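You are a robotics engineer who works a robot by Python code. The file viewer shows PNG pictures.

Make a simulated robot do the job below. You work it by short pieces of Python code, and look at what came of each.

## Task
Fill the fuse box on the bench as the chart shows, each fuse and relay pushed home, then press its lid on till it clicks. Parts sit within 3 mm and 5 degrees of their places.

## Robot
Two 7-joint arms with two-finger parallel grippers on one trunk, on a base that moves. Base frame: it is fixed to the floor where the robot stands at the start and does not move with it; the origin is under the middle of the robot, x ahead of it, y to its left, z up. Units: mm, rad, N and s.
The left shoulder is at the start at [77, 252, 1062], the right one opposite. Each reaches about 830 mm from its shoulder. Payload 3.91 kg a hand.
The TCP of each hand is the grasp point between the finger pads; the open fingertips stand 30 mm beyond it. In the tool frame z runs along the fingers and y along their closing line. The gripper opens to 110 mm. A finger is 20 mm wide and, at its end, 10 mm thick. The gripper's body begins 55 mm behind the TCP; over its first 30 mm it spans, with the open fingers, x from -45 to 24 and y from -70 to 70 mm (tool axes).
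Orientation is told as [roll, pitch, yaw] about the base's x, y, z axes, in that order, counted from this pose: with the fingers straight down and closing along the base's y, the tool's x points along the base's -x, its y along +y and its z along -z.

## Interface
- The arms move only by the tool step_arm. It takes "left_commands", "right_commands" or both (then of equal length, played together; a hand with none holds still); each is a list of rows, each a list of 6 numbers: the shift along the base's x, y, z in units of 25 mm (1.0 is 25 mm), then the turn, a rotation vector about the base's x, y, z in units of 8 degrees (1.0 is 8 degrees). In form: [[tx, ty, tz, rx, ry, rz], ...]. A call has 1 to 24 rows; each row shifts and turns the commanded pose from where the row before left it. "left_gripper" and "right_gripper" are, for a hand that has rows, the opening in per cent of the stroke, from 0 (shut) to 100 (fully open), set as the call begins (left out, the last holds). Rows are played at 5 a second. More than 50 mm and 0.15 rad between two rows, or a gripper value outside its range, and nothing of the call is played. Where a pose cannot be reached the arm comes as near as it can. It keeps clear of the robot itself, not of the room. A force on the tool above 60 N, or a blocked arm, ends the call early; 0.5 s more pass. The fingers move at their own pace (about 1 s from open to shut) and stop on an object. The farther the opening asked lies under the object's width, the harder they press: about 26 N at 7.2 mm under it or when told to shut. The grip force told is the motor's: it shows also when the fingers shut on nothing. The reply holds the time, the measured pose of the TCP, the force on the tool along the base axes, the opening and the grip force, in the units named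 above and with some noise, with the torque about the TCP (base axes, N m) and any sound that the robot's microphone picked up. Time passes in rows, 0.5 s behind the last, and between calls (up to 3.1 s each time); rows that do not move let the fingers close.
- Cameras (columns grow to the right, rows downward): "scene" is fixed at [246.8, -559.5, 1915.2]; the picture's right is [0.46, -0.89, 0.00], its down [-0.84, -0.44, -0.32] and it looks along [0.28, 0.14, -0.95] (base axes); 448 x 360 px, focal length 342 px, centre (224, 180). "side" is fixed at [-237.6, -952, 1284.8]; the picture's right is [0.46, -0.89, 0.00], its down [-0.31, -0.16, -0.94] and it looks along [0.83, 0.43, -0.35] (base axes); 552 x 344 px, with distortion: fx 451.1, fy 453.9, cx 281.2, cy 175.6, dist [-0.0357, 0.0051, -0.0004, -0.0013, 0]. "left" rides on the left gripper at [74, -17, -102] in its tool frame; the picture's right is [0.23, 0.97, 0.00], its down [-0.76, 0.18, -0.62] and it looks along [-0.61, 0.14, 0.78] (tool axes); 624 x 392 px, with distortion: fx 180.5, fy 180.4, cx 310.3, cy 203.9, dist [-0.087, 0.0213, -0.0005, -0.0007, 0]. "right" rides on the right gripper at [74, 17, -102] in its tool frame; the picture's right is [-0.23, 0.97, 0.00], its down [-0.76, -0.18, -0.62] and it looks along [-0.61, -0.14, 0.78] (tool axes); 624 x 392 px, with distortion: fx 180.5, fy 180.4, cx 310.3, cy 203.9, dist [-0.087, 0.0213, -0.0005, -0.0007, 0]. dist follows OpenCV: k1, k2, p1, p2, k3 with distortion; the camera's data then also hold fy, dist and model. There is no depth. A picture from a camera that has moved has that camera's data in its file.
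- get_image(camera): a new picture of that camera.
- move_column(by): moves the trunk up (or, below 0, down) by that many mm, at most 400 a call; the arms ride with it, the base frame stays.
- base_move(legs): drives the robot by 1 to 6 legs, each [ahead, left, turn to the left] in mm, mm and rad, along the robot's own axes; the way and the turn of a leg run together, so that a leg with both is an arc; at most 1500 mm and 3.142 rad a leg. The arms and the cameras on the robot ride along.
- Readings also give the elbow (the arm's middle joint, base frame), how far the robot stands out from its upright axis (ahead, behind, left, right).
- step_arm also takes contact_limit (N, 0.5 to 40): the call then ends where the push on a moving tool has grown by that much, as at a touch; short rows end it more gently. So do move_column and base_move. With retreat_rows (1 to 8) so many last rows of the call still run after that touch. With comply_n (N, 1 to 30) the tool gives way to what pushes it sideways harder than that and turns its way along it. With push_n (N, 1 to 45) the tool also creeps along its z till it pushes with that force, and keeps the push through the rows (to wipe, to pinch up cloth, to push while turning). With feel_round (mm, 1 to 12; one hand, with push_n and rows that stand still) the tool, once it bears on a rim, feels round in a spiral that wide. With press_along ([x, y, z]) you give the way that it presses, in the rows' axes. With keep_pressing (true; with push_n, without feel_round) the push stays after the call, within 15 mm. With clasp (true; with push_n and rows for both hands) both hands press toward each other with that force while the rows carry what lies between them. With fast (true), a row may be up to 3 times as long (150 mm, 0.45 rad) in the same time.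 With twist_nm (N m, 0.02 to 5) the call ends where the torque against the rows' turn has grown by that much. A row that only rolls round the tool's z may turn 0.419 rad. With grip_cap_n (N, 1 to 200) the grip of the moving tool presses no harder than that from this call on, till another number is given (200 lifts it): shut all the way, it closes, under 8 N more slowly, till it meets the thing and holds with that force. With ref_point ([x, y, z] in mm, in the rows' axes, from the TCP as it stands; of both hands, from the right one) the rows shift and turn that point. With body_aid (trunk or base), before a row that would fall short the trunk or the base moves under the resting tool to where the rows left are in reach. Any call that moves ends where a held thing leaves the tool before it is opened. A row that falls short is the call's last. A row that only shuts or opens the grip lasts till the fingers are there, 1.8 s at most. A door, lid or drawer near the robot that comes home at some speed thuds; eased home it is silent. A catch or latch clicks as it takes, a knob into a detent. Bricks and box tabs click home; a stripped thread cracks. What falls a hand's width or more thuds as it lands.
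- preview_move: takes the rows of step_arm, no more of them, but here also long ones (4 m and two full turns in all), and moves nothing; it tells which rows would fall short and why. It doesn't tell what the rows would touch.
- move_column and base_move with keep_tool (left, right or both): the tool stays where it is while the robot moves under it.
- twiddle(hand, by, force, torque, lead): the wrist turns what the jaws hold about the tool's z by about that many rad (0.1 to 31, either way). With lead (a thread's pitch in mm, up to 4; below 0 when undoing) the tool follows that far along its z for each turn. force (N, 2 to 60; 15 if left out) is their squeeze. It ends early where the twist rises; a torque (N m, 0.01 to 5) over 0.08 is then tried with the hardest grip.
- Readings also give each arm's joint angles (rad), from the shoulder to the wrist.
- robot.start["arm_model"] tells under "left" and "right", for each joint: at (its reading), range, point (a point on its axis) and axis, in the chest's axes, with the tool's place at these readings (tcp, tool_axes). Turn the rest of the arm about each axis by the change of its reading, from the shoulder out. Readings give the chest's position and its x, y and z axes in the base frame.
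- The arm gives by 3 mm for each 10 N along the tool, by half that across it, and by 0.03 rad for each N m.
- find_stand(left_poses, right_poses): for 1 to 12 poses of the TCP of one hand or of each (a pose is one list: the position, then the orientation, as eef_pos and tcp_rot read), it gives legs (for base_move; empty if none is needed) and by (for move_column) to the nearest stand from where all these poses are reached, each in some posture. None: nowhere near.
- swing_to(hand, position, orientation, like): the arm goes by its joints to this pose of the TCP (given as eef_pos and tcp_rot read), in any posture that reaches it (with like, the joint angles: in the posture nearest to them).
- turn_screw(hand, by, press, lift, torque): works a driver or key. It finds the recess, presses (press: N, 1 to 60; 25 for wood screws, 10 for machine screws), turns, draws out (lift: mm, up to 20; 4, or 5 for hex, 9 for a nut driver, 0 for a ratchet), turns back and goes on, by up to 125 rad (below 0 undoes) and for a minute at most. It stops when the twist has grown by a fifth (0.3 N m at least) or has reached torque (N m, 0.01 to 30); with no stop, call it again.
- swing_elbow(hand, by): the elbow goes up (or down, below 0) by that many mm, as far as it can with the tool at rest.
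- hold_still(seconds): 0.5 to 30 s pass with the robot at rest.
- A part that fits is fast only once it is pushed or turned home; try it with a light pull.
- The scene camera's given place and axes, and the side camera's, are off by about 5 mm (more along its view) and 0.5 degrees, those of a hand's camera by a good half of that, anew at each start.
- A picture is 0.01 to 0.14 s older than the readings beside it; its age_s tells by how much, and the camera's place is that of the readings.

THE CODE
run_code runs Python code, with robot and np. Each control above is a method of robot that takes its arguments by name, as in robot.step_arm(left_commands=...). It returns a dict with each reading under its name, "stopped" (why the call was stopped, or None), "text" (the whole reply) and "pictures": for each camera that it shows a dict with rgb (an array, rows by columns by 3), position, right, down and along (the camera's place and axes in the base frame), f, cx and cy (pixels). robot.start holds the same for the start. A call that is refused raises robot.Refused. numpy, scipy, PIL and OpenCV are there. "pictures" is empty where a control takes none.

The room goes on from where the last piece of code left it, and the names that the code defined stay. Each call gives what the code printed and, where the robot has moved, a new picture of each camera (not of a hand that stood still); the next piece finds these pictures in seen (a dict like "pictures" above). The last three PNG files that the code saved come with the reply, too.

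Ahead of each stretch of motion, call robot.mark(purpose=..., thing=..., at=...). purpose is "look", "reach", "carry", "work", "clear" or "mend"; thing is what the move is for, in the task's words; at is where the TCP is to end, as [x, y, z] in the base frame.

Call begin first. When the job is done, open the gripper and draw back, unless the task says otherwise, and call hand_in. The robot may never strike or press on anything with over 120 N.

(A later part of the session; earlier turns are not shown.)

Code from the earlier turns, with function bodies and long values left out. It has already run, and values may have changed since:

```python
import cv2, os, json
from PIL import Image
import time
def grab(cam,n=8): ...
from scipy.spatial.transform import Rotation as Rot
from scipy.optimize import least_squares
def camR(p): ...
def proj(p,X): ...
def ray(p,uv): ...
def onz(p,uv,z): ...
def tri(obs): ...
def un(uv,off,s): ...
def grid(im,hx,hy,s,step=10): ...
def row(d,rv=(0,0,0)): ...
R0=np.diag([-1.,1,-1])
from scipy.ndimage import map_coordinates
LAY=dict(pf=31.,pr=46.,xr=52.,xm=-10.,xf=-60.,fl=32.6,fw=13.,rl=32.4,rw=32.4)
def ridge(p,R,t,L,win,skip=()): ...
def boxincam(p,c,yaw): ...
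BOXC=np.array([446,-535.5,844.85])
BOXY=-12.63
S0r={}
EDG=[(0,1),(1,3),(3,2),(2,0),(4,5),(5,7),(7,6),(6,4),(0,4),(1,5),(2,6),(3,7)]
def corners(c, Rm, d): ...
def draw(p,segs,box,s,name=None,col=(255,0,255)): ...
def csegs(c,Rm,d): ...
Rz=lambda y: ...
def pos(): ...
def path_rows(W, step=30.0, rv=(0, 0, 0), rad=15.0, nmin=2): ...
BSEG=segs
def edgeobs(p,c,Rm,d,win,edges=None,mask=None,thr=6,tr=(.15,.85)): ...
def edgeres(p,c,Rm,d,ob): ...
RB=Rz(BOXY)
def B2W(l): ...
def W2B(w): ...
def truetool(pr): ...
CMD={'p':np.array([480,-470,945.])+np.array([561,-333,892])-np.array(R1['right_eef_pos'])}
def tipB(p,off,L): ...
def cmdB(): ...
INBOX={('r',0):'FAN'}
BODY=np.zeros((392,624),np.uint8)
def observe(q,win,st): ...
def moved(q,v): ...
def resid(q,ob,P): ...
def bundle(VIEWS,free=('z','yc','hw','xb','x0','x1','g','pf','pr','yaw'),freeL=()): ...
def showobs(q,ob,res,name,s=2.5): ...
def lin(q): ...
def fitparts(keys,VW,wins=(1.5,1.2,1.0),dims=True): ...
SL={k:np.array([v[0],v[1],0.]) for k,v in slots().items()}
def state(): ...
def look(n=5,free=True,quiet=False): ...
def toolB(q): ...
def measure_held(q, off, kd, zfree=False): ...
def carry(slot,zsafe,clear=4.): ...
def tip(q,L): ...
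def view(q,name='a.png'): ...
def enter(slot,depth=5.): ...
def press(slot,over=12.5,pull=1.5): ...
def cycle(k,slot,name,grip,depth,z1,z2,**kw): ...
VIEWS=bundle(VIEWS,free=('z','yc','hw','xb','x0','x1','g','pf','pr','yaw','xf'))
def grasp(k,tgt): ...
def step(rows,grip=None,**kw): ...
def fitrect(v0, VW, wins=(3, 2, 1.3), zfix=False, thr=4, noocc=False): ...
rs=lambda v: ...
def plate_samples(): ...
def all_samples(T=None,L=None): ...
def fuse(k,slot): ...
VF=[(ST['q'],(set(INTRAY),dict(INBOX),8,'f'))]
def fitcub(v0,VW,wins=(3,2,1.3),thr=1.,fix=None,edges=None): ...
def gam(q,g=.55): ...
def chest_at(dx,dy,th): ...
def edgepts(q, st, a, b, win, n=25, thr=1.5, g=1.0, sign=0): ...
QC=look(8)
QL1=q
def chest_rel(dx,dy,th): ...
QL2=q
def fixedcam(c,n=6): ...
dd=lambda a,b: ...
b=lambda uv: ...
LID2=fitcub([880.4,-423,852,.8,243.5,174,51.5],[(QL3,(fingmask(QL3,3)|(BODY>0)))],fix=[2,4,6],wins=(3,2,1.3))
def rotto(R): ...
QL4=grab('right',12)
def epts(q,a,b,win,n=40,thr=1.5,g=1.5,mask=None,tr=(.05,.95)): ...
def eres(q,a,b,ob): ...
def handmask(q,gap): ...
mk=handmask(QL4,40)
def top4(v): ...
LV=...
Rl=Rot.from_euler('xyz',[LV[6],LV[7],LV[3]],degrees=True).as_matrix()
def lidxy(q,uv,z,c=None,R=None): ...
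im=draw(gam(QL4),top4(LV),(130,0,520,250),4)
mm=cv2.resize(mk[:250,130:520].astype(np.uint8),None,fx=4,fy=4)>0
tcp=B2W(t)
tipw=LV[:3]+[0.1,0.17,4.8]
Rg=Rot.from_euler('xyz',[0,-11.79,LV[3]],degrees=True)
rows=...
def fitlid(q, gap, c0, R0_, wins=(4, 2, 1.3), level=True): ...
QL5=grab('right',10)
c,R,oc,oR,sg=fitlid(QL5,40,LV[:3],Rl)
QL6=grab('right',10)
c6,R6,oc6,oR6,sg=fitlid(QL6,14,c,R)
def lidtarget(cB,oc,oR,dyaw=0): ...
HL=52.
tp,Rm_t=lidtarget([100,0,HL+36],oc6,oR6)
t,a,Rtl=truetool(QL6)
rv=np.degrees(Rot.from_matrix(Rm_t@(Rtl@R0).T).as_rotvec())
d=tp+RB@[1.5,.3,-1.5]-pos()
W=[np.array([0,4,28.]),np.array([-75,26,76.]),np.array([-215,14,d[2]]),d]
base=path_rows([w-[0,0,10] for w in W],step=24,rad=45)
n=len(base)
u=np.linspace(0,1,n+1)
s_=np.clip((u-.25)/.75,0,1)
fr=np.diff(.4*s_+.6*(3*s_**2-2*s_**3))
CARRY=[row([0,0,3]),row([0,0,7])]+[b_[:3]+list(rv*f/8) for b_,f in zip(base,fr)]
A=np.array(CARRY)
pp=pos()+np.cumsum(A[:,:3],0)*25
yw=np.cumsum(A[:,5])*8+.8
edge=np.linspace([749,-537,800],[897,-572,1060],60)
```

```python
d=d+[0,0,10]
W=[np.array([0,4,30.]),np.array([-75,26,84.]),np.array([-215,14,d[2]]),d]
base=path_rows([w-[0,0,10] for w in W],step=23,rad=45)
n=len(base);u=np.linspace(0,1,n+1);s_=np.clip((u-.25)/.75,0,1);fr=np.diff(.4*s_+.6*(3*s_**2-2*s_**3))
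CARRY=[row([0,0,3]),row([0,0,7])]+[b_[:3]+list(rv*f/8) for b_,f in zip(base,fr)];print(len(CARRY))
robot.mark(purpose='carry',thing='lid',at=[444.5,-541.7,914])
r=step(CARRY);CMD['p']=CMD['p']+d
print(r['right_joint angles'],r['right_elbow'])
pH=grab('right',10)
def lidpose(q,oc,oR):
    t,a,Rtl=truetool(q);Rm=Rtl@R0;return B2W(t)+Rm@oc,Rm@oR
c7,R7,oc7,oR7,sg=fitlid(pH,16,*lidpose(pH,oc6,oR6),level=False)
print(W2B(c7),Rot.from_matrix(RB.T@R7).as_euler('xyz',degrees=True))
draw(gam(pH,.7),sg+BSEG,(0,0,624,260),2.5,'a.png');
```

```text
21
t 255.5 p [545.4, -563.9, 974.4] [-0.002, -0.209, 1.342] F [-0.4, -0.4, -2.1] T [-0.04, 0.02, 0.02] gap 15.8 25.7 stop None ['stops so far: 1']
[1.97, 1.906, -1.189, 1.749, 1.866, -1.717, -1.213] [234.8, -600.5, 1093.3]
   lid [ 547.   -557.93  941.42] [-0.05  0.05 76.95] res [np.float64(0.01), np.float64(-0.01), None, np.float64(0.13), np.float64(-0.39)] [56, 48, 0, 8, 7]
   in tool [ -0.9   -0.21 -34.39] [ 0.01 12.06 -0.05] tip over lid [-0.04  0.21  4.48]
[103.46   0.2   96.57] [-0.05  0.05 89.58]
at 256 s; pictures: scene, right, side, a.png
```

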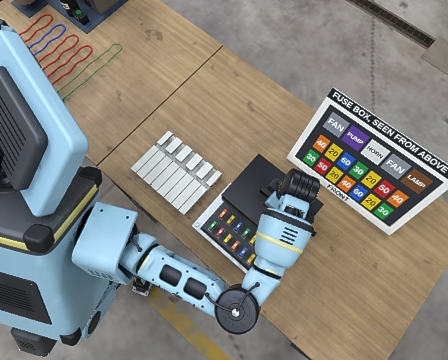

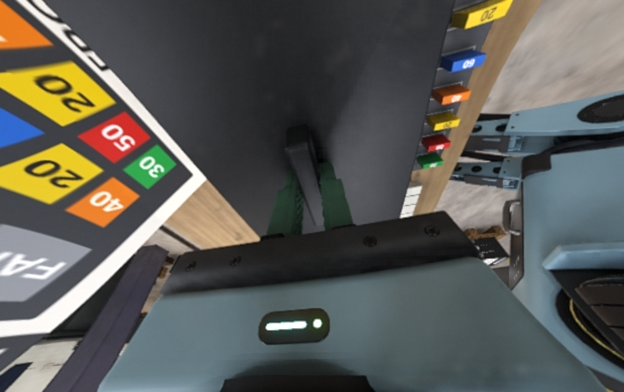

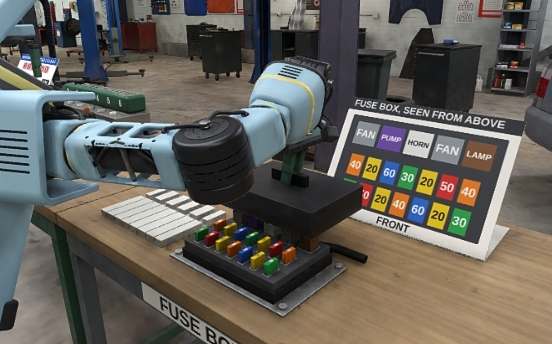

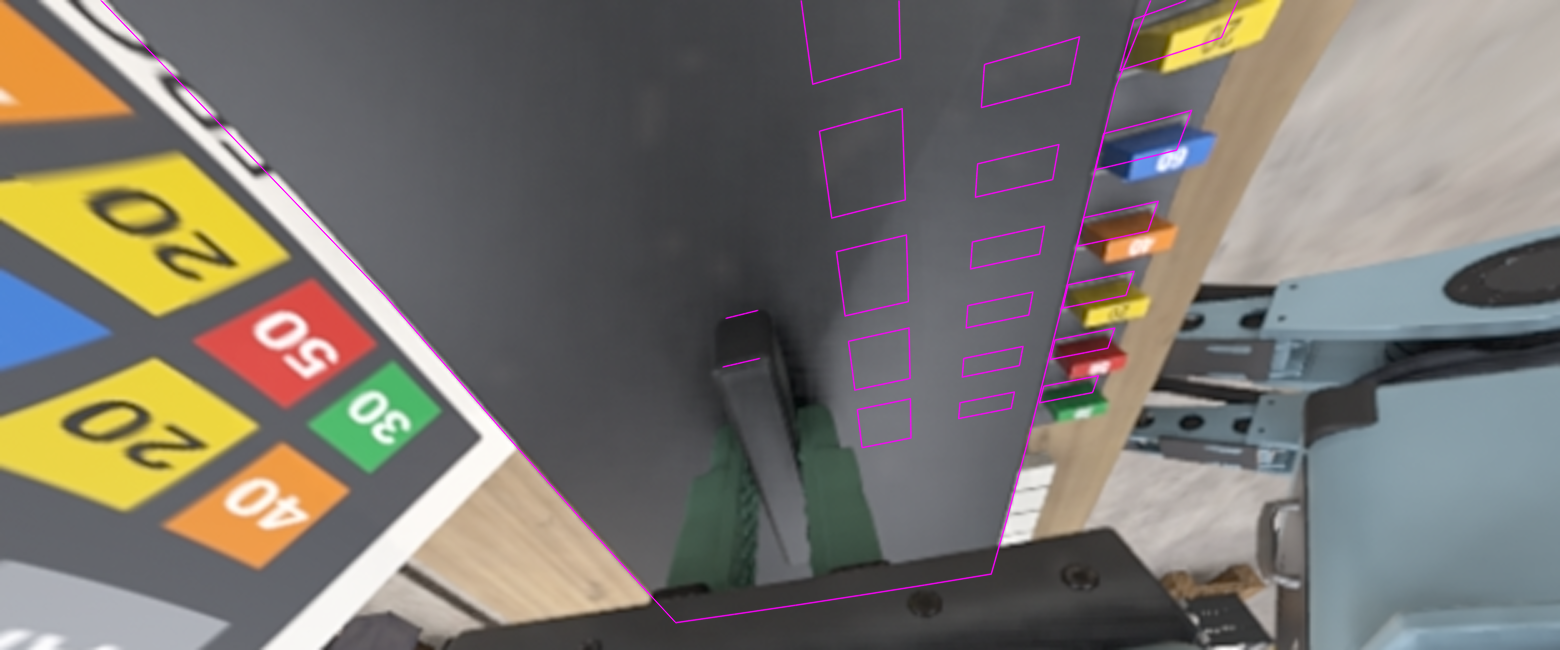

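```python
# bench front edge in the box frame
for q,st in VF[::2]+[(QC,None)]:
    o=epts(q,B2W([-161,-300,-44.3]),B2W([-161,400,-44.3]),4,n=80,thr=2,g=1.,mask=BODY>0)
    X=(onz(q,o[:,1:3],BOXC[2]-44.3)-BOXC)@RB;pf=np.polyfit(X[:,1],X[:,0],1);print(len(o),np.round(pf,4),np.median(X[:,0]),np.median(np.abs(X[:,0]-np.polyval(pf,X[:,1]))),W2B(q['position']))
a=lambda uv:(S0r['side'],un(uv,(80,80),3)); b=lambda uv:(S0r['scene'],un(uv,(110,50),4))
CC=np.array([tri([a(u),b(v)])[0] for u,v in [((741,353),(739,428)),((1196,491),(1119,707)),((1286,182),(1335,527)),((823,103),(883,218))]]);print(CC,[W2B(c_) for c_ in CC])
cu=CC[1]-CC[0]+CC[2]-CC[3];cu/=np.linalg.norm(cu);cv=CC[3]-CC[0]+CC[2]-CC[1];cv-=cu*(cu@cv);cv/=np.linalg.norm(cv);CO=CC.mean(0);CR=np.c_[cu,cv,np.cross(cu,cv)]
print(RB.T@cu,RB.T@cv,(CC-CO)@CR)
def crect(q,s=2.,hx=215,hy=160):
    us=(np.arange(int(2*hx*s))+.5)/s-hx;vs=hy-(np.arange(int(2*hy*s))+.5)/s;VV,UU=np.meshgrid(vs,us,indexing='ij')
    Wp=CO+np.c_[UU.ravel(),VV.ravel(),0*UU.ravel()]@CR.T;uv=proj(q,Wp);Y=(Wp-q['position'])@camR(q).T;uv[(Y[:,2]<5)|(np.hypot(Y[:,0],Y[:,1])>2.4*Y[:,2])]=-10
    uv=uv.astype(np.float32).reshape(UU.shape+(2,));return grid(cv2.remap(q['rgb'],uv[...,0],uv[...,1],cv2.INTER_CUBIC),hy,hx,s,20)
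ims=[crect(q) for q in (S0r['side'],S0r['scene'],QL2,pH)]
Image.fromarray(np.vstack([np.hstack(ims[:2]),np.hstack(ims[2:])])).save('a.png')
```

```text
24 [  -0.   -159.42] -159.36782403112795 0.06496784011612533 [-133.9   -76.2   140.44]
34 [  -0.  -159.4] -159.32615284114402 0.045670012239952484 [-133.83  -14.81  140.11]
40 [  -0.   -159.25] -159.13627212890606 0.05716788066420975 [-132.82   47.49  139.44]
36 [  -0.  -159.2] -159.18498785440343 0.058794368996089474 [-133.26  109.51  139.65]
64 [   0.   -158.72] -158.33189631881118 0.3551296633513772 [-134.23  109.06  221.13]
[[ 750.71 -561.88  830.51]
 [ 674.88 -928.99  829.25]
 [ 786.96 -951.29 1022.26]
 [ 863.35 -586.05 1024.2 ]] [array([303.1 ,  40.89, -14.34]), array([ 309.38, -333.92,  -15.6 ]), array([ 423.62, -331.18,  177.41]), array([418.3 ,  41.93, 179.35])]
[ 0.02 -1.   -0.  ] [0.51 0.   0.86] [[-186.96 -112.68    0.11]
 [ 187.9  -112.15   -0.11]
 [ 186.11  112.15    0.11]
 [-187.05  112.68   -0.11]]
at 256 s; pictures: a.png
```

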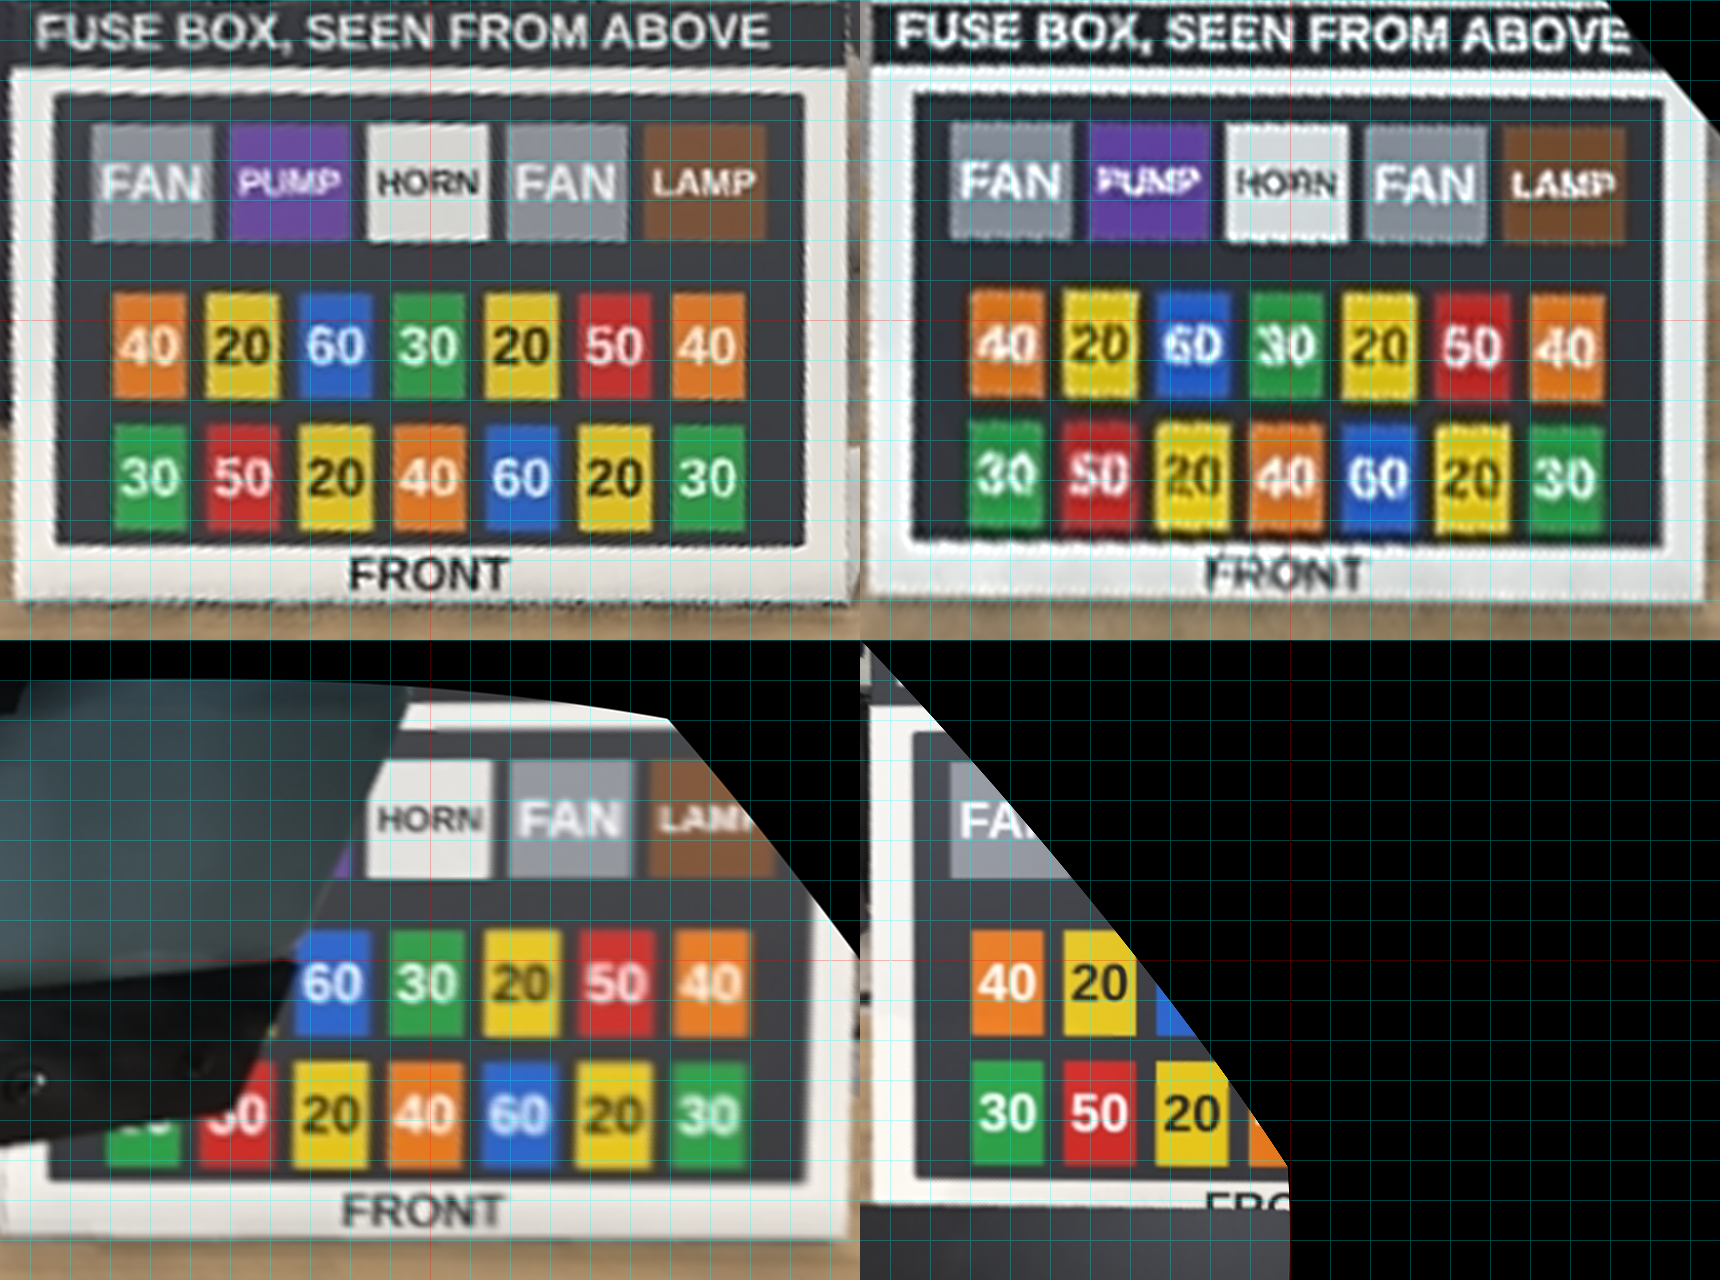

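```python
CP=dict(pu=46.5,w=36.5,h=53.,vm=-13.,vf=-78.5,pr=69.,rw=60.,rh=58.,vr=68.5,hw=187.,vt=112.5,vb=-112.5)
CK=list(CP);CV=np.r_[np.zeros(6),[CP[k] for k in CK],-159.3]
def lsegs(cv):
    R=Rot.from_rotvec(np.radians(cv[:3])).as_matrix()@CR;O=CO+cv[3:6];p=dict(zip(CK,cv[6:]));rs=[]
    for i in range(7):rs+=[((i-3)*p['pu'],p['vm'],p['w'],p['h']),((i-3)*p['pu'],p['vf'],p['w'],p['h'])]
    for i in range(5):rs.append(((i-2)*p['pr'],p['vr'],p['rw'],p['rh']))
    rs.append((0,(p['vt']+p['vb'])/2,2*p['hw'],p['vt']-p['vb']));S=[]
    for u,v,w,h in rs:
        C=np.array([[u-w/2,v-h/2,0],[u+w/2,v-h/2,0],[u+w/2,v+h/2,0],[u-w/2,v+h/2,0]])@R.T+O
        S+=[(C[i],C[(i+1)%4]) for i in range(4)]
    S+=[(B2W([cv[-1],y,-44.3]),B2W([cv[-1],y+100,-44.3])) for y in range(-300,500,100)]
    return np.array(S)
NCH=80
FS=[]
for i in range(7):
    C=corners(B2W(SL['f',i]+[0,0,21.55]),RB,(28.9,8.6,0));FS+=[(C[a_],C[b_]) for a_,b_ in EDG[:4]]
FS=np.array(FS)
def sobs(q,S,ids,win,mask=None,thr=5):
    img=q['avg'];H,W=img.shape[:2];out=[];g0=img.mean(2)
    for i in ids:
        a,b=S[i];ts=np.linspace(.15,.85,8);Pw=a+(b-a)*ts[:,None];Y=(Pw-q['position'])@camR(q).T;uv=proj(q,Pw)
        ok=(uv[:,0]>6)&(uv[:,0]<W-7)&(uv[:,1]>6)&(uv[:,1]<H-7)&(Y[:,2]>10)&(np.hypot(Y[:,0],Y[:,1])<2.1*Y[:,2])
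        if mask is not None: ii=np.clip(np.nan_to_num(uv).round().astype(int),0,[W-1,H-1]);ok&=~mask[ii[:,1],ii[:,0]]
        if not ok.any():continue
        ts,Pw,uv=ts[ok],Pw[ok],uv[ok];tt=proj(q,Pw+(b-a)*.002)-uv;tt/=np.linalg.norm(tt,axis=1,keepdims=True);nn=np.c_[-tt[:,1],tt[:,0]]
        s=np.arange(-win-1.5,win+1.51,.25);Q=uv[:,None]+nn[:,None]*s[None,:,None]
        pr=np.stack([map_coordinates(img[...,k],[Q[...,1],Q[...,0]],order=1,mode='nearest') for k in range(3)],-1)
        dG=np.gradient(pr,axis=1)*4;G=np.linalg.norm(dG,axis=2)
        for k in range(len(uv)):
            j=6+np.argmax(G[k,6:-6]);seg=G[k,j-6:j+7]
            if seg[6]<thr or seg.max()>seg[6]*1.001:continue
            w=np.clip(seg-.4*seg[6],0,None);out.append((i,ts[k],*(uv[k]+nn[k]*(w@s[j-6:j+7]/w.sum())),*nn[k],np.sign(dG[k,j].sum()) if (i<NCH or i>=NCH+8) else 0))
    return np.array(out).reshape(-1,7)
def sres(q,S,ob,bl=0):
    if len(ob)==0:return np.zeros(0)
    i=ob[:,0].astype(int);return ((proj(q,S[i,0]+(S[i,1]-S[i,0])*ob[:,1:2])-ob[:,2:4])*ob[:,4:6]).sum(1)-bl*ob[:,6]
def lidmask(q,oc,oR,dil=7):
    c,R=lidpose(q,oc,oR);pts=[]
    for s in(-1,1):
        Pw=c+np.array([[x,s*88.5,0] for x in np.linspace(-123,123,40)])@R.T;Y=(Pw-q['position'])@camR(q).T
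        Pw=Pw[np.hypot(Y[:,0],Y[:,1])<2.6*Y[:,2]];pts.append(proj(q,Pw)[::s])
    m=np.zeros((392,624),np.uint8);cv2.fillPoly(m,[np.vstack(pts).round().astype(np.int32)],1)
    return (cv2.dilate(m,np.ones((dil,dil)))>0)|bodymask
bm=np.zeros((392,624),np.uint8);cv2.fillPoly(bm,[np.array([(85,391),(156,290),(182,246),(448,205),(486,256),(623,375),(623,391)])],1);bodymask=cv2.dilate(bm,np.ones((7,7)))>0
allS=lambda cv:np.concatenate([lsegs(cv),FS])
def ridgeobs_fixed(q):
    R,t=boxincam(q,BOXC,BOXY);ok,obs,n=ridge(q,R,t,LAY,1.0);return np.c_[np.where(ok)[0],obs[ok],n[ok]]
PALL=all_samples()[0]
def maskob(ob,m):
    ii=ob[:,1:3].round().astype(int);return ob[~m[ii[:,1],ii[:,0]]]
full=(set(),dict(INBOX),16,None)
mH=lidmask(pH,oc7,oR7)
chart=list(range(NCH));bench=list(range(NCH,NCH+8));fus=[NCH+8+4*i+j for i in range(6) for j in range(4)]
BV=[dict(q=S0r['side'],ids=chart,mask=None,box=lambda q:ridgeobs_fixed(q)),dict(q=S0r['scene'],ids=chart,mask=None,box=lambda q:ridgeobs_fixed(q)),
    dict(q=QL2,ids=chart,mask=bodymask,box=lambda q:observe(q,1.3,full)),dict(q=QL1,ids=chart,mask=bodymask,box=lambda q:observe(q,1.3,full)),
    dict(q=VIEWS[5][0],ids=chart,mask=bodymask,box=lambda q:observe(q,1.3,VIEWS[5][1])),dict(q=VIEWS[1][0],ids=chart,mask=bodymask,box=lambda q:observe(q,1.3,VIEWS[1][1])),
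    dict(q=VF[3][0],ids=bench[1:6],mask=bodymask,box=lambda q:observe(q,1.3,VF[3][1])),
    dict(q=QC,ids=bench[1:6]+fus,mask=handmask(QC,16),box=lambda q:observe(q,1.3,full)),
    dict(q=pH,ids=chart+bench[:6]+fus,mask=mH,box=lambda q:maskob(observe(q,2,full),mH))]
def bundle2(BV,CV,win,freechart=True):
    S=allS(CV);n=len(BV);so=[sobs(b['q'],S,b['ids'],win,b['mask']) for b in BV];bo=[b['box'](b['q']) for b in BV]
    def f(v):
        cv=v[7*n:] if freechart else CV;S=allS(cv);r=[]
        for i,b in enumerate(BV):
            q=moved(b['q'],v[7*i:7*i+6]);r+=[sres(q,S,so[i],v[7*i+6]),resid(q,bo[i],PALL) if len(bo[i]) else [],[v[7*i+6]]]
            if 'prior' in b:r.append(np.degrees(Rot.from_matrix(camR(q).T@b['prior']).as_rotvec())*b.get('pw',1.))
        if freechart:r.append([(cv[9]+13)*10])
        return np.concatenate(r)
    s=least_squares(f,np.r_[np.zeros(7*n),CV if freechart else []],loss='cauchy',f_scale=.3 if win<2 else .8,x_scale='jac',max_nfev=30)
    CV2=s.x[7*n:] if freechart else CV;S=allS(CV2)
    for i,b in enumerate(BV):b['q']=moved(b['q'],s.x[7*i:7*i+6]);b['so']=so[i];b['res']=sres(b['q'],S,so[i],s.x[7*i+6]);b['bl']=s.x[7*i+6];b['nb']=len(bo[i])
    return CV2
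t=time.time()
for win in(4,2.5,1.5,1.3):CV=bundle2(BV,CV,win)
print(time.time()-t,CV)
for b in BV:print(len(b['so']),b['nb'],np.round(np.median(np.abs(b['res'])),2),round(b['bl'],2))
def lidB(q,oc,oR):
    c,R=lidpose(q,oc,oR);return W2B(c),Rot.from_matrix(RB.T@R).as_euler('xyz',degrees=True)
QH=BV[-1]['q'];print('lid',lidB(QH,oc7,oR7),'by reading',lidB(pH,oc7,oR7),'tcp',truetool(QH)[0],cmdB())
showobs(QH,BV[-1]['so'][:,1:],BV[-1]['res'],'a.png')
```

```text
23.582290172576904 [  -0.38   -0.57   -0.63    3.11   -0.13    2.67   46.83   36.75   60.61  -13.    -86.09   69.24   61.49   58.77   65.45  188.68  110.07 -116.49 -158.31]
578 449 0.1 -0.08
572 527 0.09 0.05
358 697 0.09 0.03
10 886 0.28 0.13
104 532 0.07 0.01
54 764 0.07 -0.02
22 605 1.29 -0.0
228 1131 0.16 0.06
244 58 0.14 0.0
lid (array([102.34,  -1.3 ,  97.05]), array([ 0.12,  0.09, 89.62])) by reading (array([103.46,   0.2 ,  96.57]), array([-0.05,  0.05, 89.58])) tcp [102.15  -7.55 130.89] [102.75  -6.09 129.19]
at 256 s; pictures: a.png
```

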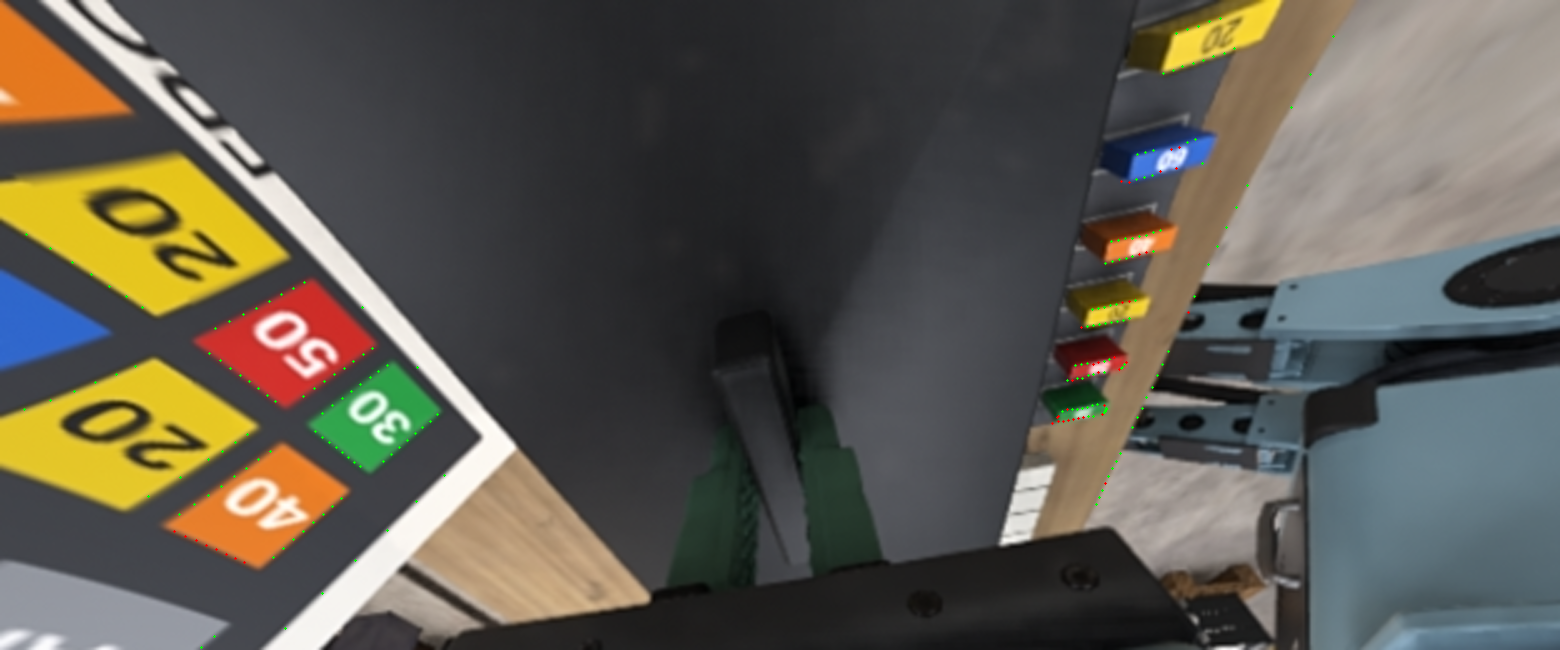

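```python
def bundle2(BV,CV,win,freechart=True):
    S=allS(CV);n=len(BV);so=[sobs(b['q'],S,b['ids'],min(win,b.get('wmax',9)),b['mask']) for b in BV];bo=[b['box'](b['q']) for b in BV]
    def f(v):
        cv=v[7*n:] if freechart else CV;S=allS(cv);r=[]
        for i,b in enumerate(BV):
            q=moved(b['q'],v[7*i:7*i+6]);r+=[sres(q,S,so[i],v[7*i+6]),resid(q,bo[i],PALL) if len(bo[i]) else [],[v[7*i+6]]]
            if 'prior' in b:r.append(np.degrees(Rot.from_matrix(camR(q).T@b['prior']).as_rotvec())*b.get('pw',1.))
        if freechart:r.append([(cv[9]+13)*10])
        return np.concatenate(r)
    s=least_squares(f,np.r_[np.zeros(7*n),CV if freechart else []],loss='cauchy',f_scale=.3 if win<2 else .8,x_scale='jac',max_nfev=30)
    CV2=s.x[7*n:] if freechart else CV;S=allS(CV2)
    for i,b in enumerate(BV):b['q']=moved(b['q'],s.x[7*i:7*i+6]);b['so']=so[i];b['res']=sres(b['q'],S,so[i],s.x[7*i+6]);b['bl']=s.x[7*i+6];b['nb']=len(bo[i])
    return CV2
CV=np.r_[np.zeros(6),[CP[k] for k in CK],-158.5]
BV=[dict(q=S0r['side'],ids=chart,mask=None,wmax=1.3,box=lambda q:ridgeobs_fixed(q)),dict(q=S0r['scene'],ids=chart,mask=None,wmax=1.0,box=lambda q:ridgeobs_fixed(q)),
    dict(q=QL2,ids=chart,mask=bodymask,wmax=1.8,box=lambda q:observe(q,1.3,full)),
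    dict(q=VIEWS[5][0],ids=chart,mask=bodymask,wmax=1.3,box=lambda q:observe(q,1.3,VIEWS[5][1])),dict(q=VIEWS[1][0],ids=chart,mask=bodymask,wmax=1.3,box=lambda q:observe(q,1.3,VIEWS[1][1])),
    dict(q=QH,ids=chart+bench[:6]+fus,mask=mH,box=lambda q:maskob(observe(q,1.5,full),mH))]
for win in(4,3,2.5,1.5,1.3):CV=bundle2(BV,CV,win)
print(CV)
for b in BV:print(len(b['so']),b['nb'],np.round(np.median(np.abs(b['res'])),2),round(b['bl'],2))
QH=BV[-1]['q'];print('lid',lidB(QH,oc7,oR7),'tcp',truetool(QH)[0],cmdB())
showobs(QH,BV[-1]['so'][:,1:],BV[-1]['res'],'a.png')
# the fuses and the box alone
B1=[dict(q=QH,ids=fus,mask=mH,box=lambda q:maskob(observe(q,1.3,full),mH),prior=camR(QH),pw=3.)]
bundle2(B1,CV,1.3,False);print('box only',lidB(B1[0]['q'],oc7,oR7))
# the side camera's view of the lid
SDr=BV[0]['q'];g=grab('side',6);SDr=dict(SDr);SDr.update(rgb=g['rgb'],avg=g['avg'])
c,R=lidpose(QH,oc7,oR7);draw(gam(SDr),csegs(c,R,(246.3,176.5,52)),(200,150,380,320),7,'b.png');
```

```text
code62:24: RuntimeWarning: invalid value encountered in cast
  if mask is not None: ii=np.clip(np.nan_to_num(uv).round().astype(int),0,[W-1,H-1]);ok&=~mask[ii[:,1],ii[:,0]]
[  -0.35   -0.58   -0.66    1.36    0.46   -0.48   46.79   36.52   53.07  -13.    -78.92   69.34   60.56   58.47   68.84  188.75  113.52 -113.1  -157.8 ]
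598 447 0.08 -0.02
526 527 0.08 0.12
366 695 0.09 0.12
111 532 0.07 0.13
54 763 0.09 0.1
398 65 0.09 0.02
lid (array([103.15,  -1.2 ,  96.65]), array([ 0.2 ,  0.01, 89.67])) tcp [103.01  -7.5  130.48] [102.75  -6.09 129.19]
box only (array([103.93,  -1.01,  97.64]), array([ 0.19,  0.15, 89.79]))
at 256 s; pictures: a.png, b.png
```

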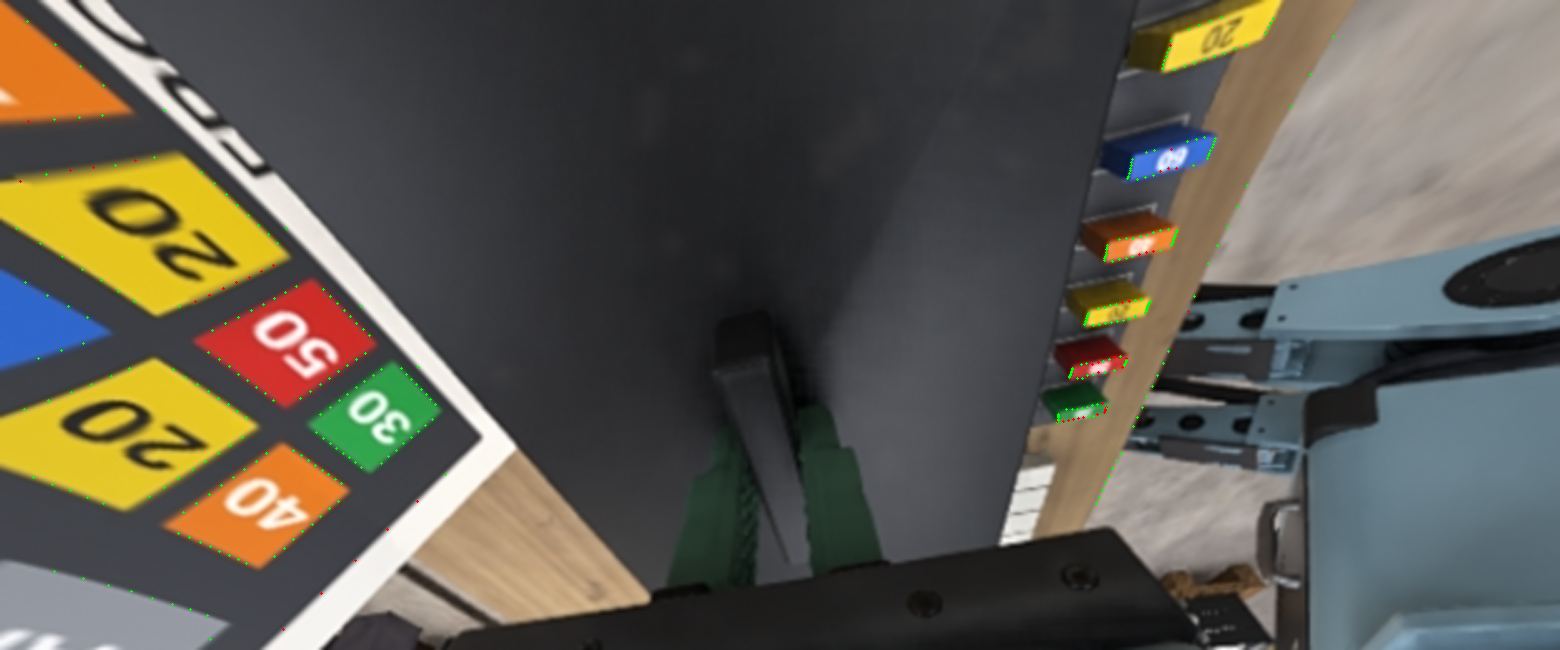

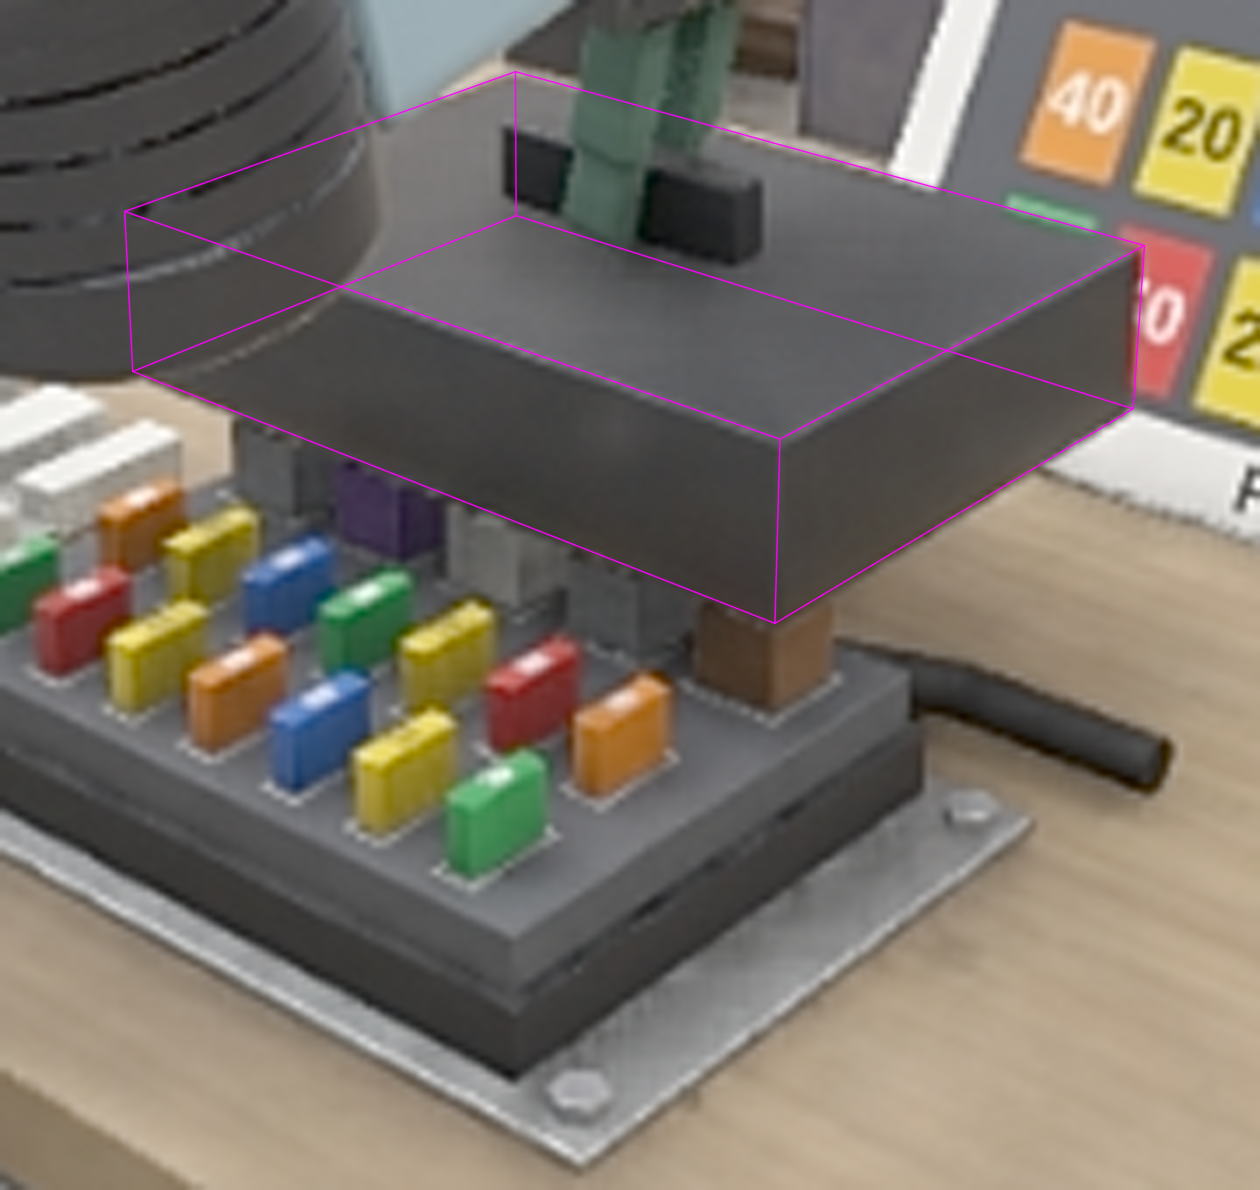

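```python
dB=np.array([-103.3,1.15,57.5-96.9])
rows=path_rows([RB@[dB[0],dB[1],-8],RB@(dB+[0,0,9])],step=17,rad=10,rv=RB@[-.15,-.05,.3])+[row([0,0,-5.5]),row([0,0,-3.5])]
print(np.round(np.cumsum(np.array(rows)[:,:3],0)*25@RB+[103.3,-1.15,44.9],1))
r=step(rows);CMD['p']=CMD['p']+RB@dB
print(r['right_joint angles'],r['right_elbow'])
def lidlook(n=10,wins=(4,2.5,1.5,1.3),oc=None,oR=None):
    p=grab('right',n);c,R,oc,oR,sg=fitlid(p,16,*lidpose(p,oc7,oR7),level=False)
    m=lidmask(p,oc,oR);q=dict(p);q['position']=p['position']+(QH['position']-pH['position'])*.7
    B=[dict(q=q,ids=chart+bench[:6],mask=m,box=lambda q:np.zeros((0,5)),prior=camR(p)@camR(pH).T@camR(QH),pw=2.)]
    for win in wins:bundle2(B,CV,win,False)
    q=B[0]['q'];print('   n',len(B[0]['so']),'med %.2f'%np.median(np.abs(B[0]['res'])),'lid',lidB(q,oc,oR),'by reading',lidB(p,oc,oR),'true-cmd',truetool(q)[0]-cmdB())
    showobs(q,B[0]['so'][:,1:],B[0]['res'],'a.png');return q,oc,oR
def sidenow(n=8):
    g=grab('side',n);p=dict(BV[0]['q']);p.update(rgb=g['rgb'],avg=g['avg']);return p
Q8,oc8,oR8=lidlook()
SD8=sidenow();c,R=lidpose(Q8,oc8,oR8)
sg=csegs(c,R,(246.3,176.5,52))+csegs(B2W([0,0,0]),RB,(168,238,0))[:4]
Image.fromarray(np.vstack([draw(gam(SD8),sg,(165,180,345,310),7),draw(gam(SD8,.45),[],(165,215,345,310),7)])).save('b.png')
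```

```text
[[93.  -1.  44.1]
 [78.5 -0.9 43. ]
 [61.1 -0.7 41.6]
 [42.2 -0.5 40.2]
 [23.4 -0.3 38.7]
 [ 6.  -0.1 36.8]
 [ 0.   0.  24.8]
 [ 0.   0.  14.5]
 [ 0.   0.   9. ]
 [ 0.   0.   5.5]]
t 258.0 p [443.7, -538.5, 935.7] [-0.001, -0.207, 1.353] F [0.0, 0.6, -2.3] T [0.0, 0.01, 0.02] gap 15.8 26.0 stop None ['stops so far: 1']
[2.037, 2.238, -1.354, 2.105, 1.888, -1.593, -1.229] [129.7, -582.9, 1090.0]
   lid [ 445.04 -534.83  901.  ] [-0.05  0.22 77.52] res [np.float64(-0.0), np.float64(-0.0), None, np.float64(0.09), np.float64(-0.2)] [56, 52, 0, 8, 7]
   in tool [ -0.94  -0.25 -34.35] [ 0.02 12.02 -0.02] tip over lid [0.01 0.25 4.45]
   n 80 med 0.06 lid (array([-1.94,  0.23, 56.92]), array([ 0.01,  0.14, 90.19])) by reading (array([-1.08,  0.44, 56.15]), array([-0.05,  0.22, 90.15])) true-cmd [-1.62 -0.98  0.94]
at 258 s; pictures: scene, right, side, a.png, b.png
```

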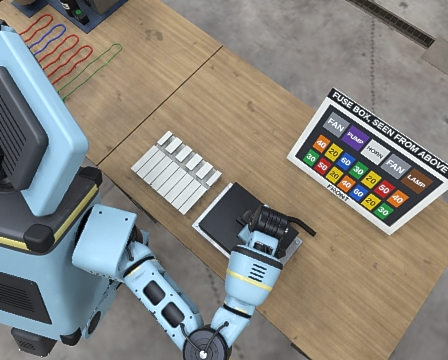

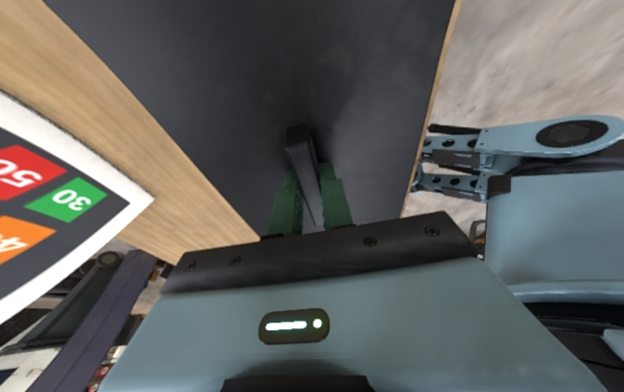

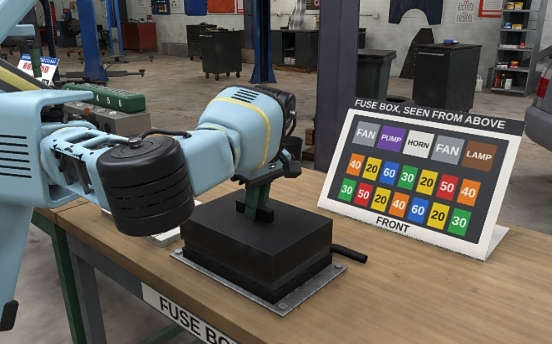

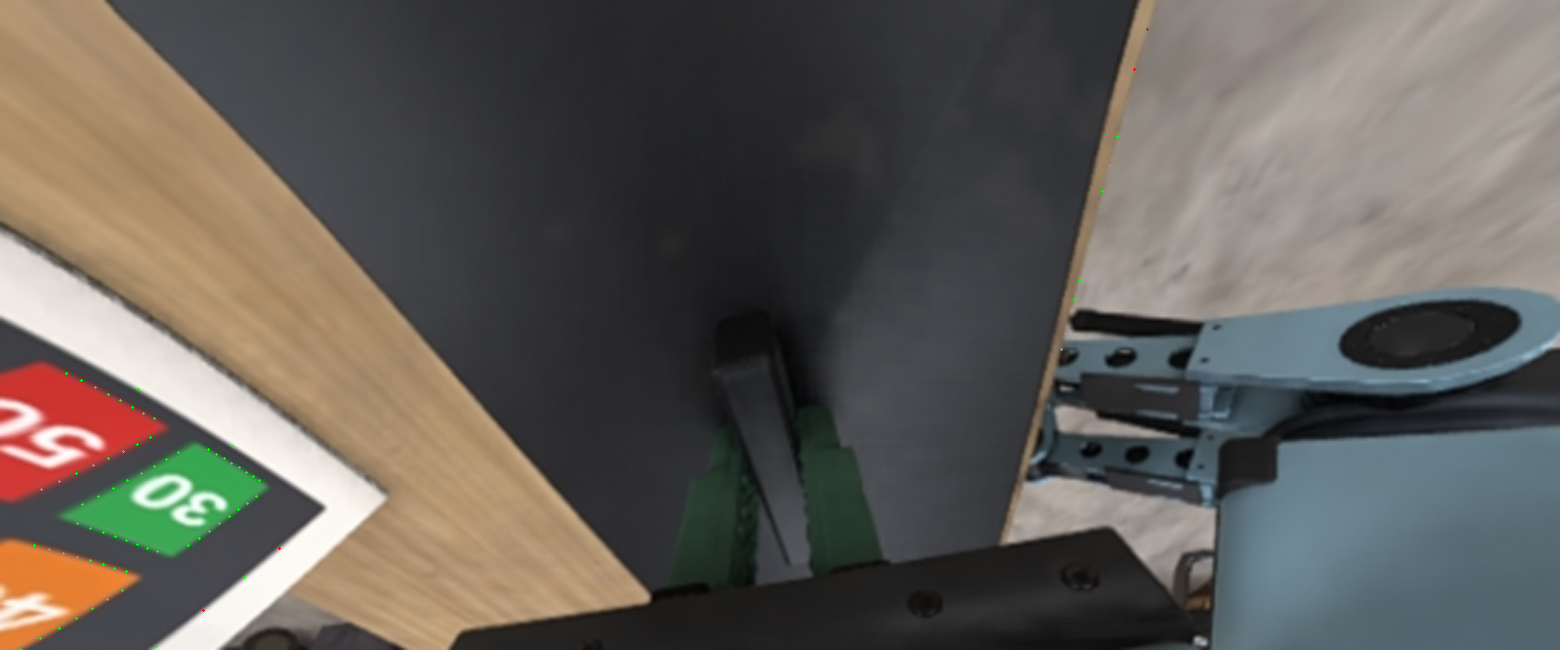

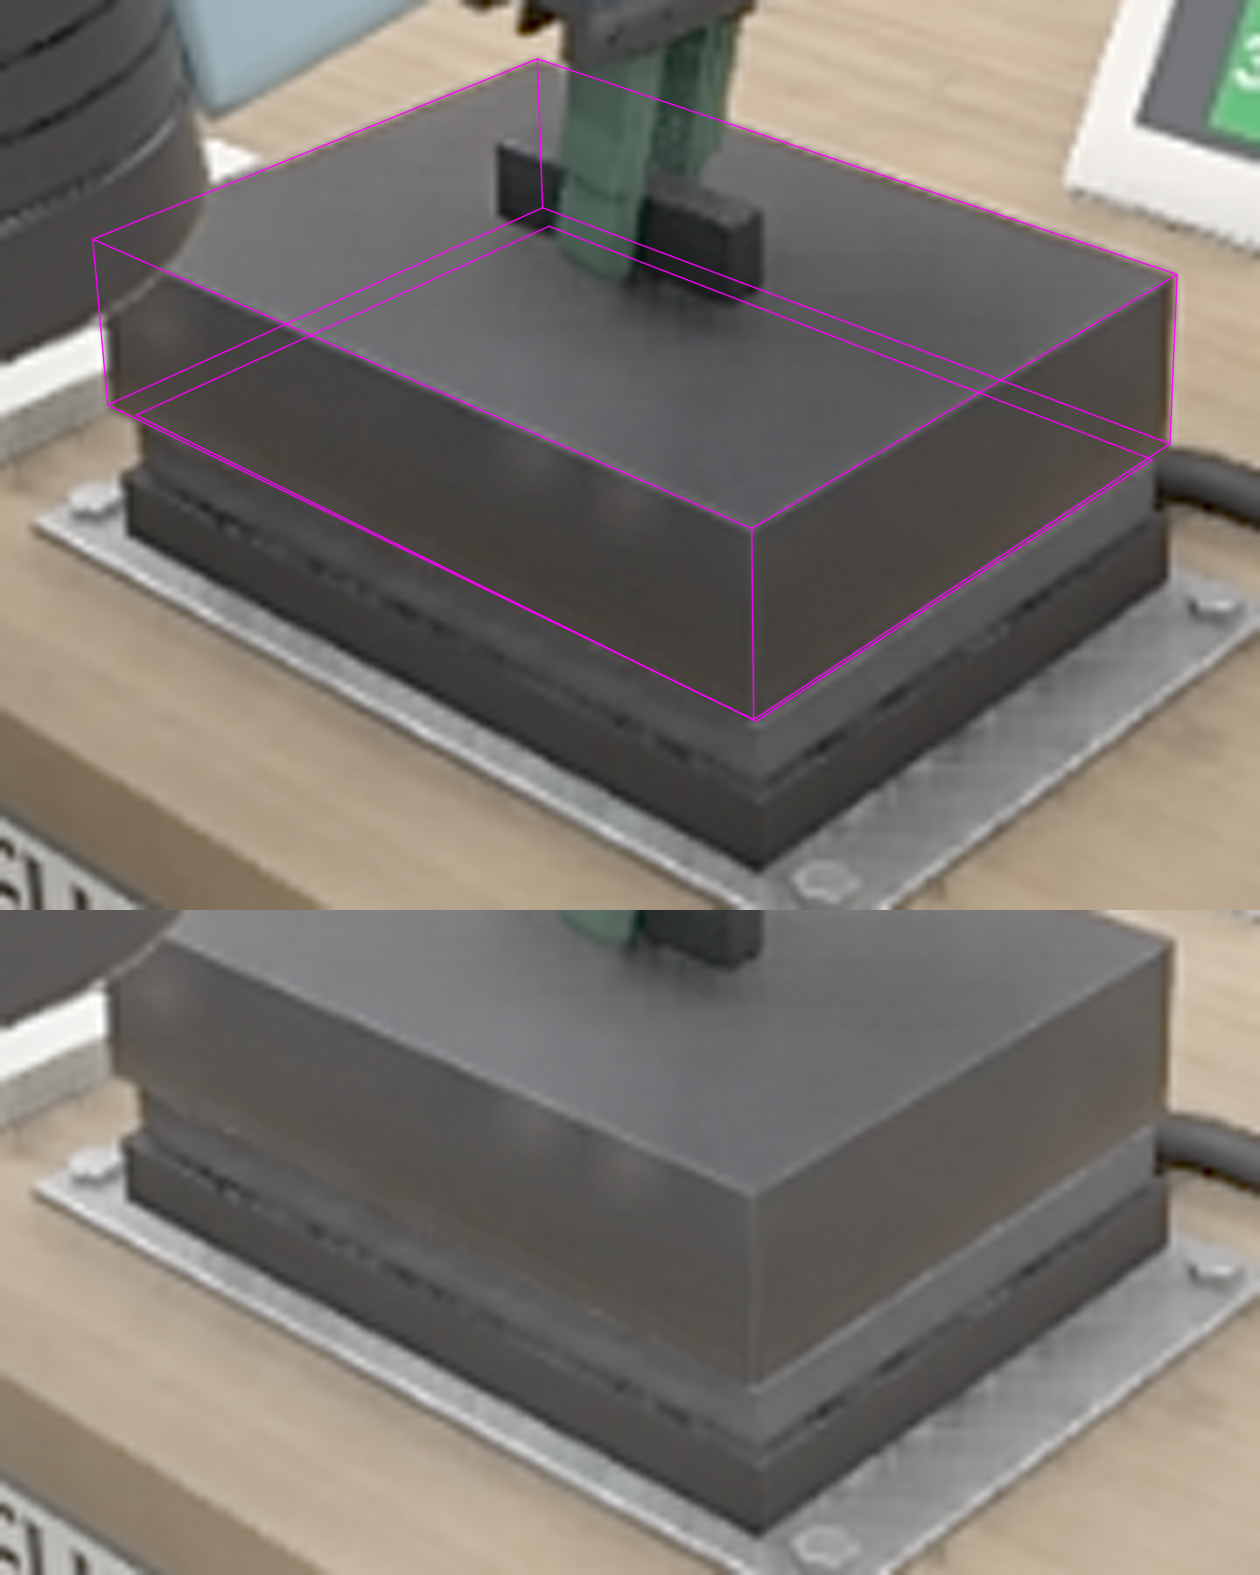

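```python
g=grab('scene',8);SC8=dict(BV[1]['q']);SC8.update(rgb=g['rgb'],avg=g['avg'])
def polymask(shape,polys):
    m=np.zeros(shape,np.uint8)
    for p_ in polys:cv2.fillPoly(m,[np.array(p_,np.int32)],1)
    return m>0
mS=polymask((344,552),[[(0,100),(198,100),(198,215),(184,228),(100,245)],[(232,100),(300,100),(300,195),(272,203),(240,196)]])
mC=polymask((360,448),[[(240,206),(262,201),(290,214),(290,245),(270,310),(200,330),(228,240)]])
def fitlid_fixed(views,v0,zfix):
    v=np.r_[v0,np.zeros(len(views))]
    def cub(v):return B2W(v[:3]),Rz(BOXY+v[3]),(v[4]+70,v[4],v[5])
    for win in(1.6,1.2,1.0):
        obs=[edgeobs(q,*cub(v),win,mask=m,thr=2.5,tr=(.06,.94)) for q,m in views]
        f=lambda w:np.r_[np.concatenate([edgeres(q,*cub(w),o) for (q,m),o in zip(views,obs)]),(w[2]-v0[2])*zfix,w[6:]]
        s=least_squares(f,v,loss='soft_l1',f_scale=.15);v=s.x
    print(v[:6],np.median(np.abs(s.fun)),[len(o) for o in obs],[{(int(a_),int(b_)):round(float(np.median(edgeres(q,*cub(v),o[(o[:,0]==a_)&(o[:,1]==b_)]))),2) for a_,b_ in set(map(tuple,o[:,:2]))} for (q,m),o in zip(views,obs)]);return v
v=fitlid_fixed([(SD8,mS)],[-1.5,.2,56.9,90.2,176.5,52],10)
v=fitlid_fixed([(SD8,mS),(SC8,mC)],[-1.5,.2,56.9,90.2,176.5,52],0)
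mS2=polymask((344,552),[[(0,100),(256,100),(256,195),(222,208),(100,245)],[(272,100),(330,100),(330,172),(280,168)]])
v=fitlid_fixed([(SDr,mS2)],[103.3,-1.15,96.9,89.7,176.5,52],10)
draw(gam(SC8),csegs(c,R,(246.3,176.5,52))[:4],(185,175,310,300),8,'a.png');
```

```text
[ -2.86  -0.32  56.9   90.02 175.98  52.26] 0.18163252973759478 [143] [{(0, 1): 0.24, (0, 4): -0.14, (1, 5): -0.13, (3, 7): 0.26, (5, 7): -0.01, (2, 3): -0.08, (0, 2): -0.52, (4, 5): 0.0, (1, 3): -0.02}]
[ -2.39   0.13  56.63  90.03 176.31  52.32] 0.16904506019123175 [143, 46] [{(0, 1): 0.22, (0, 4): -0.2, (1, 5): -0.14, (3, 7): 0.31, (5, 7): -0.03, (2, 3): -0.05, (0, 2): -0.46, (4, 5): 0.01, (1, 3): -0.02}, {(0, 1): 0.01, (3, 7): 0.32, (5, 7): 0.57, (2, 3): 0.04, (0, 2): -0.22}]
[ 99.55  -3.6   96.9   89.78 175.8   51.83] 0.18009756006815714 [122] [{(0, 1): 0.14, (0, 4): -0.21, (1, 5): -0.06, (5, 7): -0.1, (2, 3): -0.28, (0, 2): -0.3, (4, 5): 0.04, (1, 3): 0.02}]
at 258 s; pictures: a.png
```

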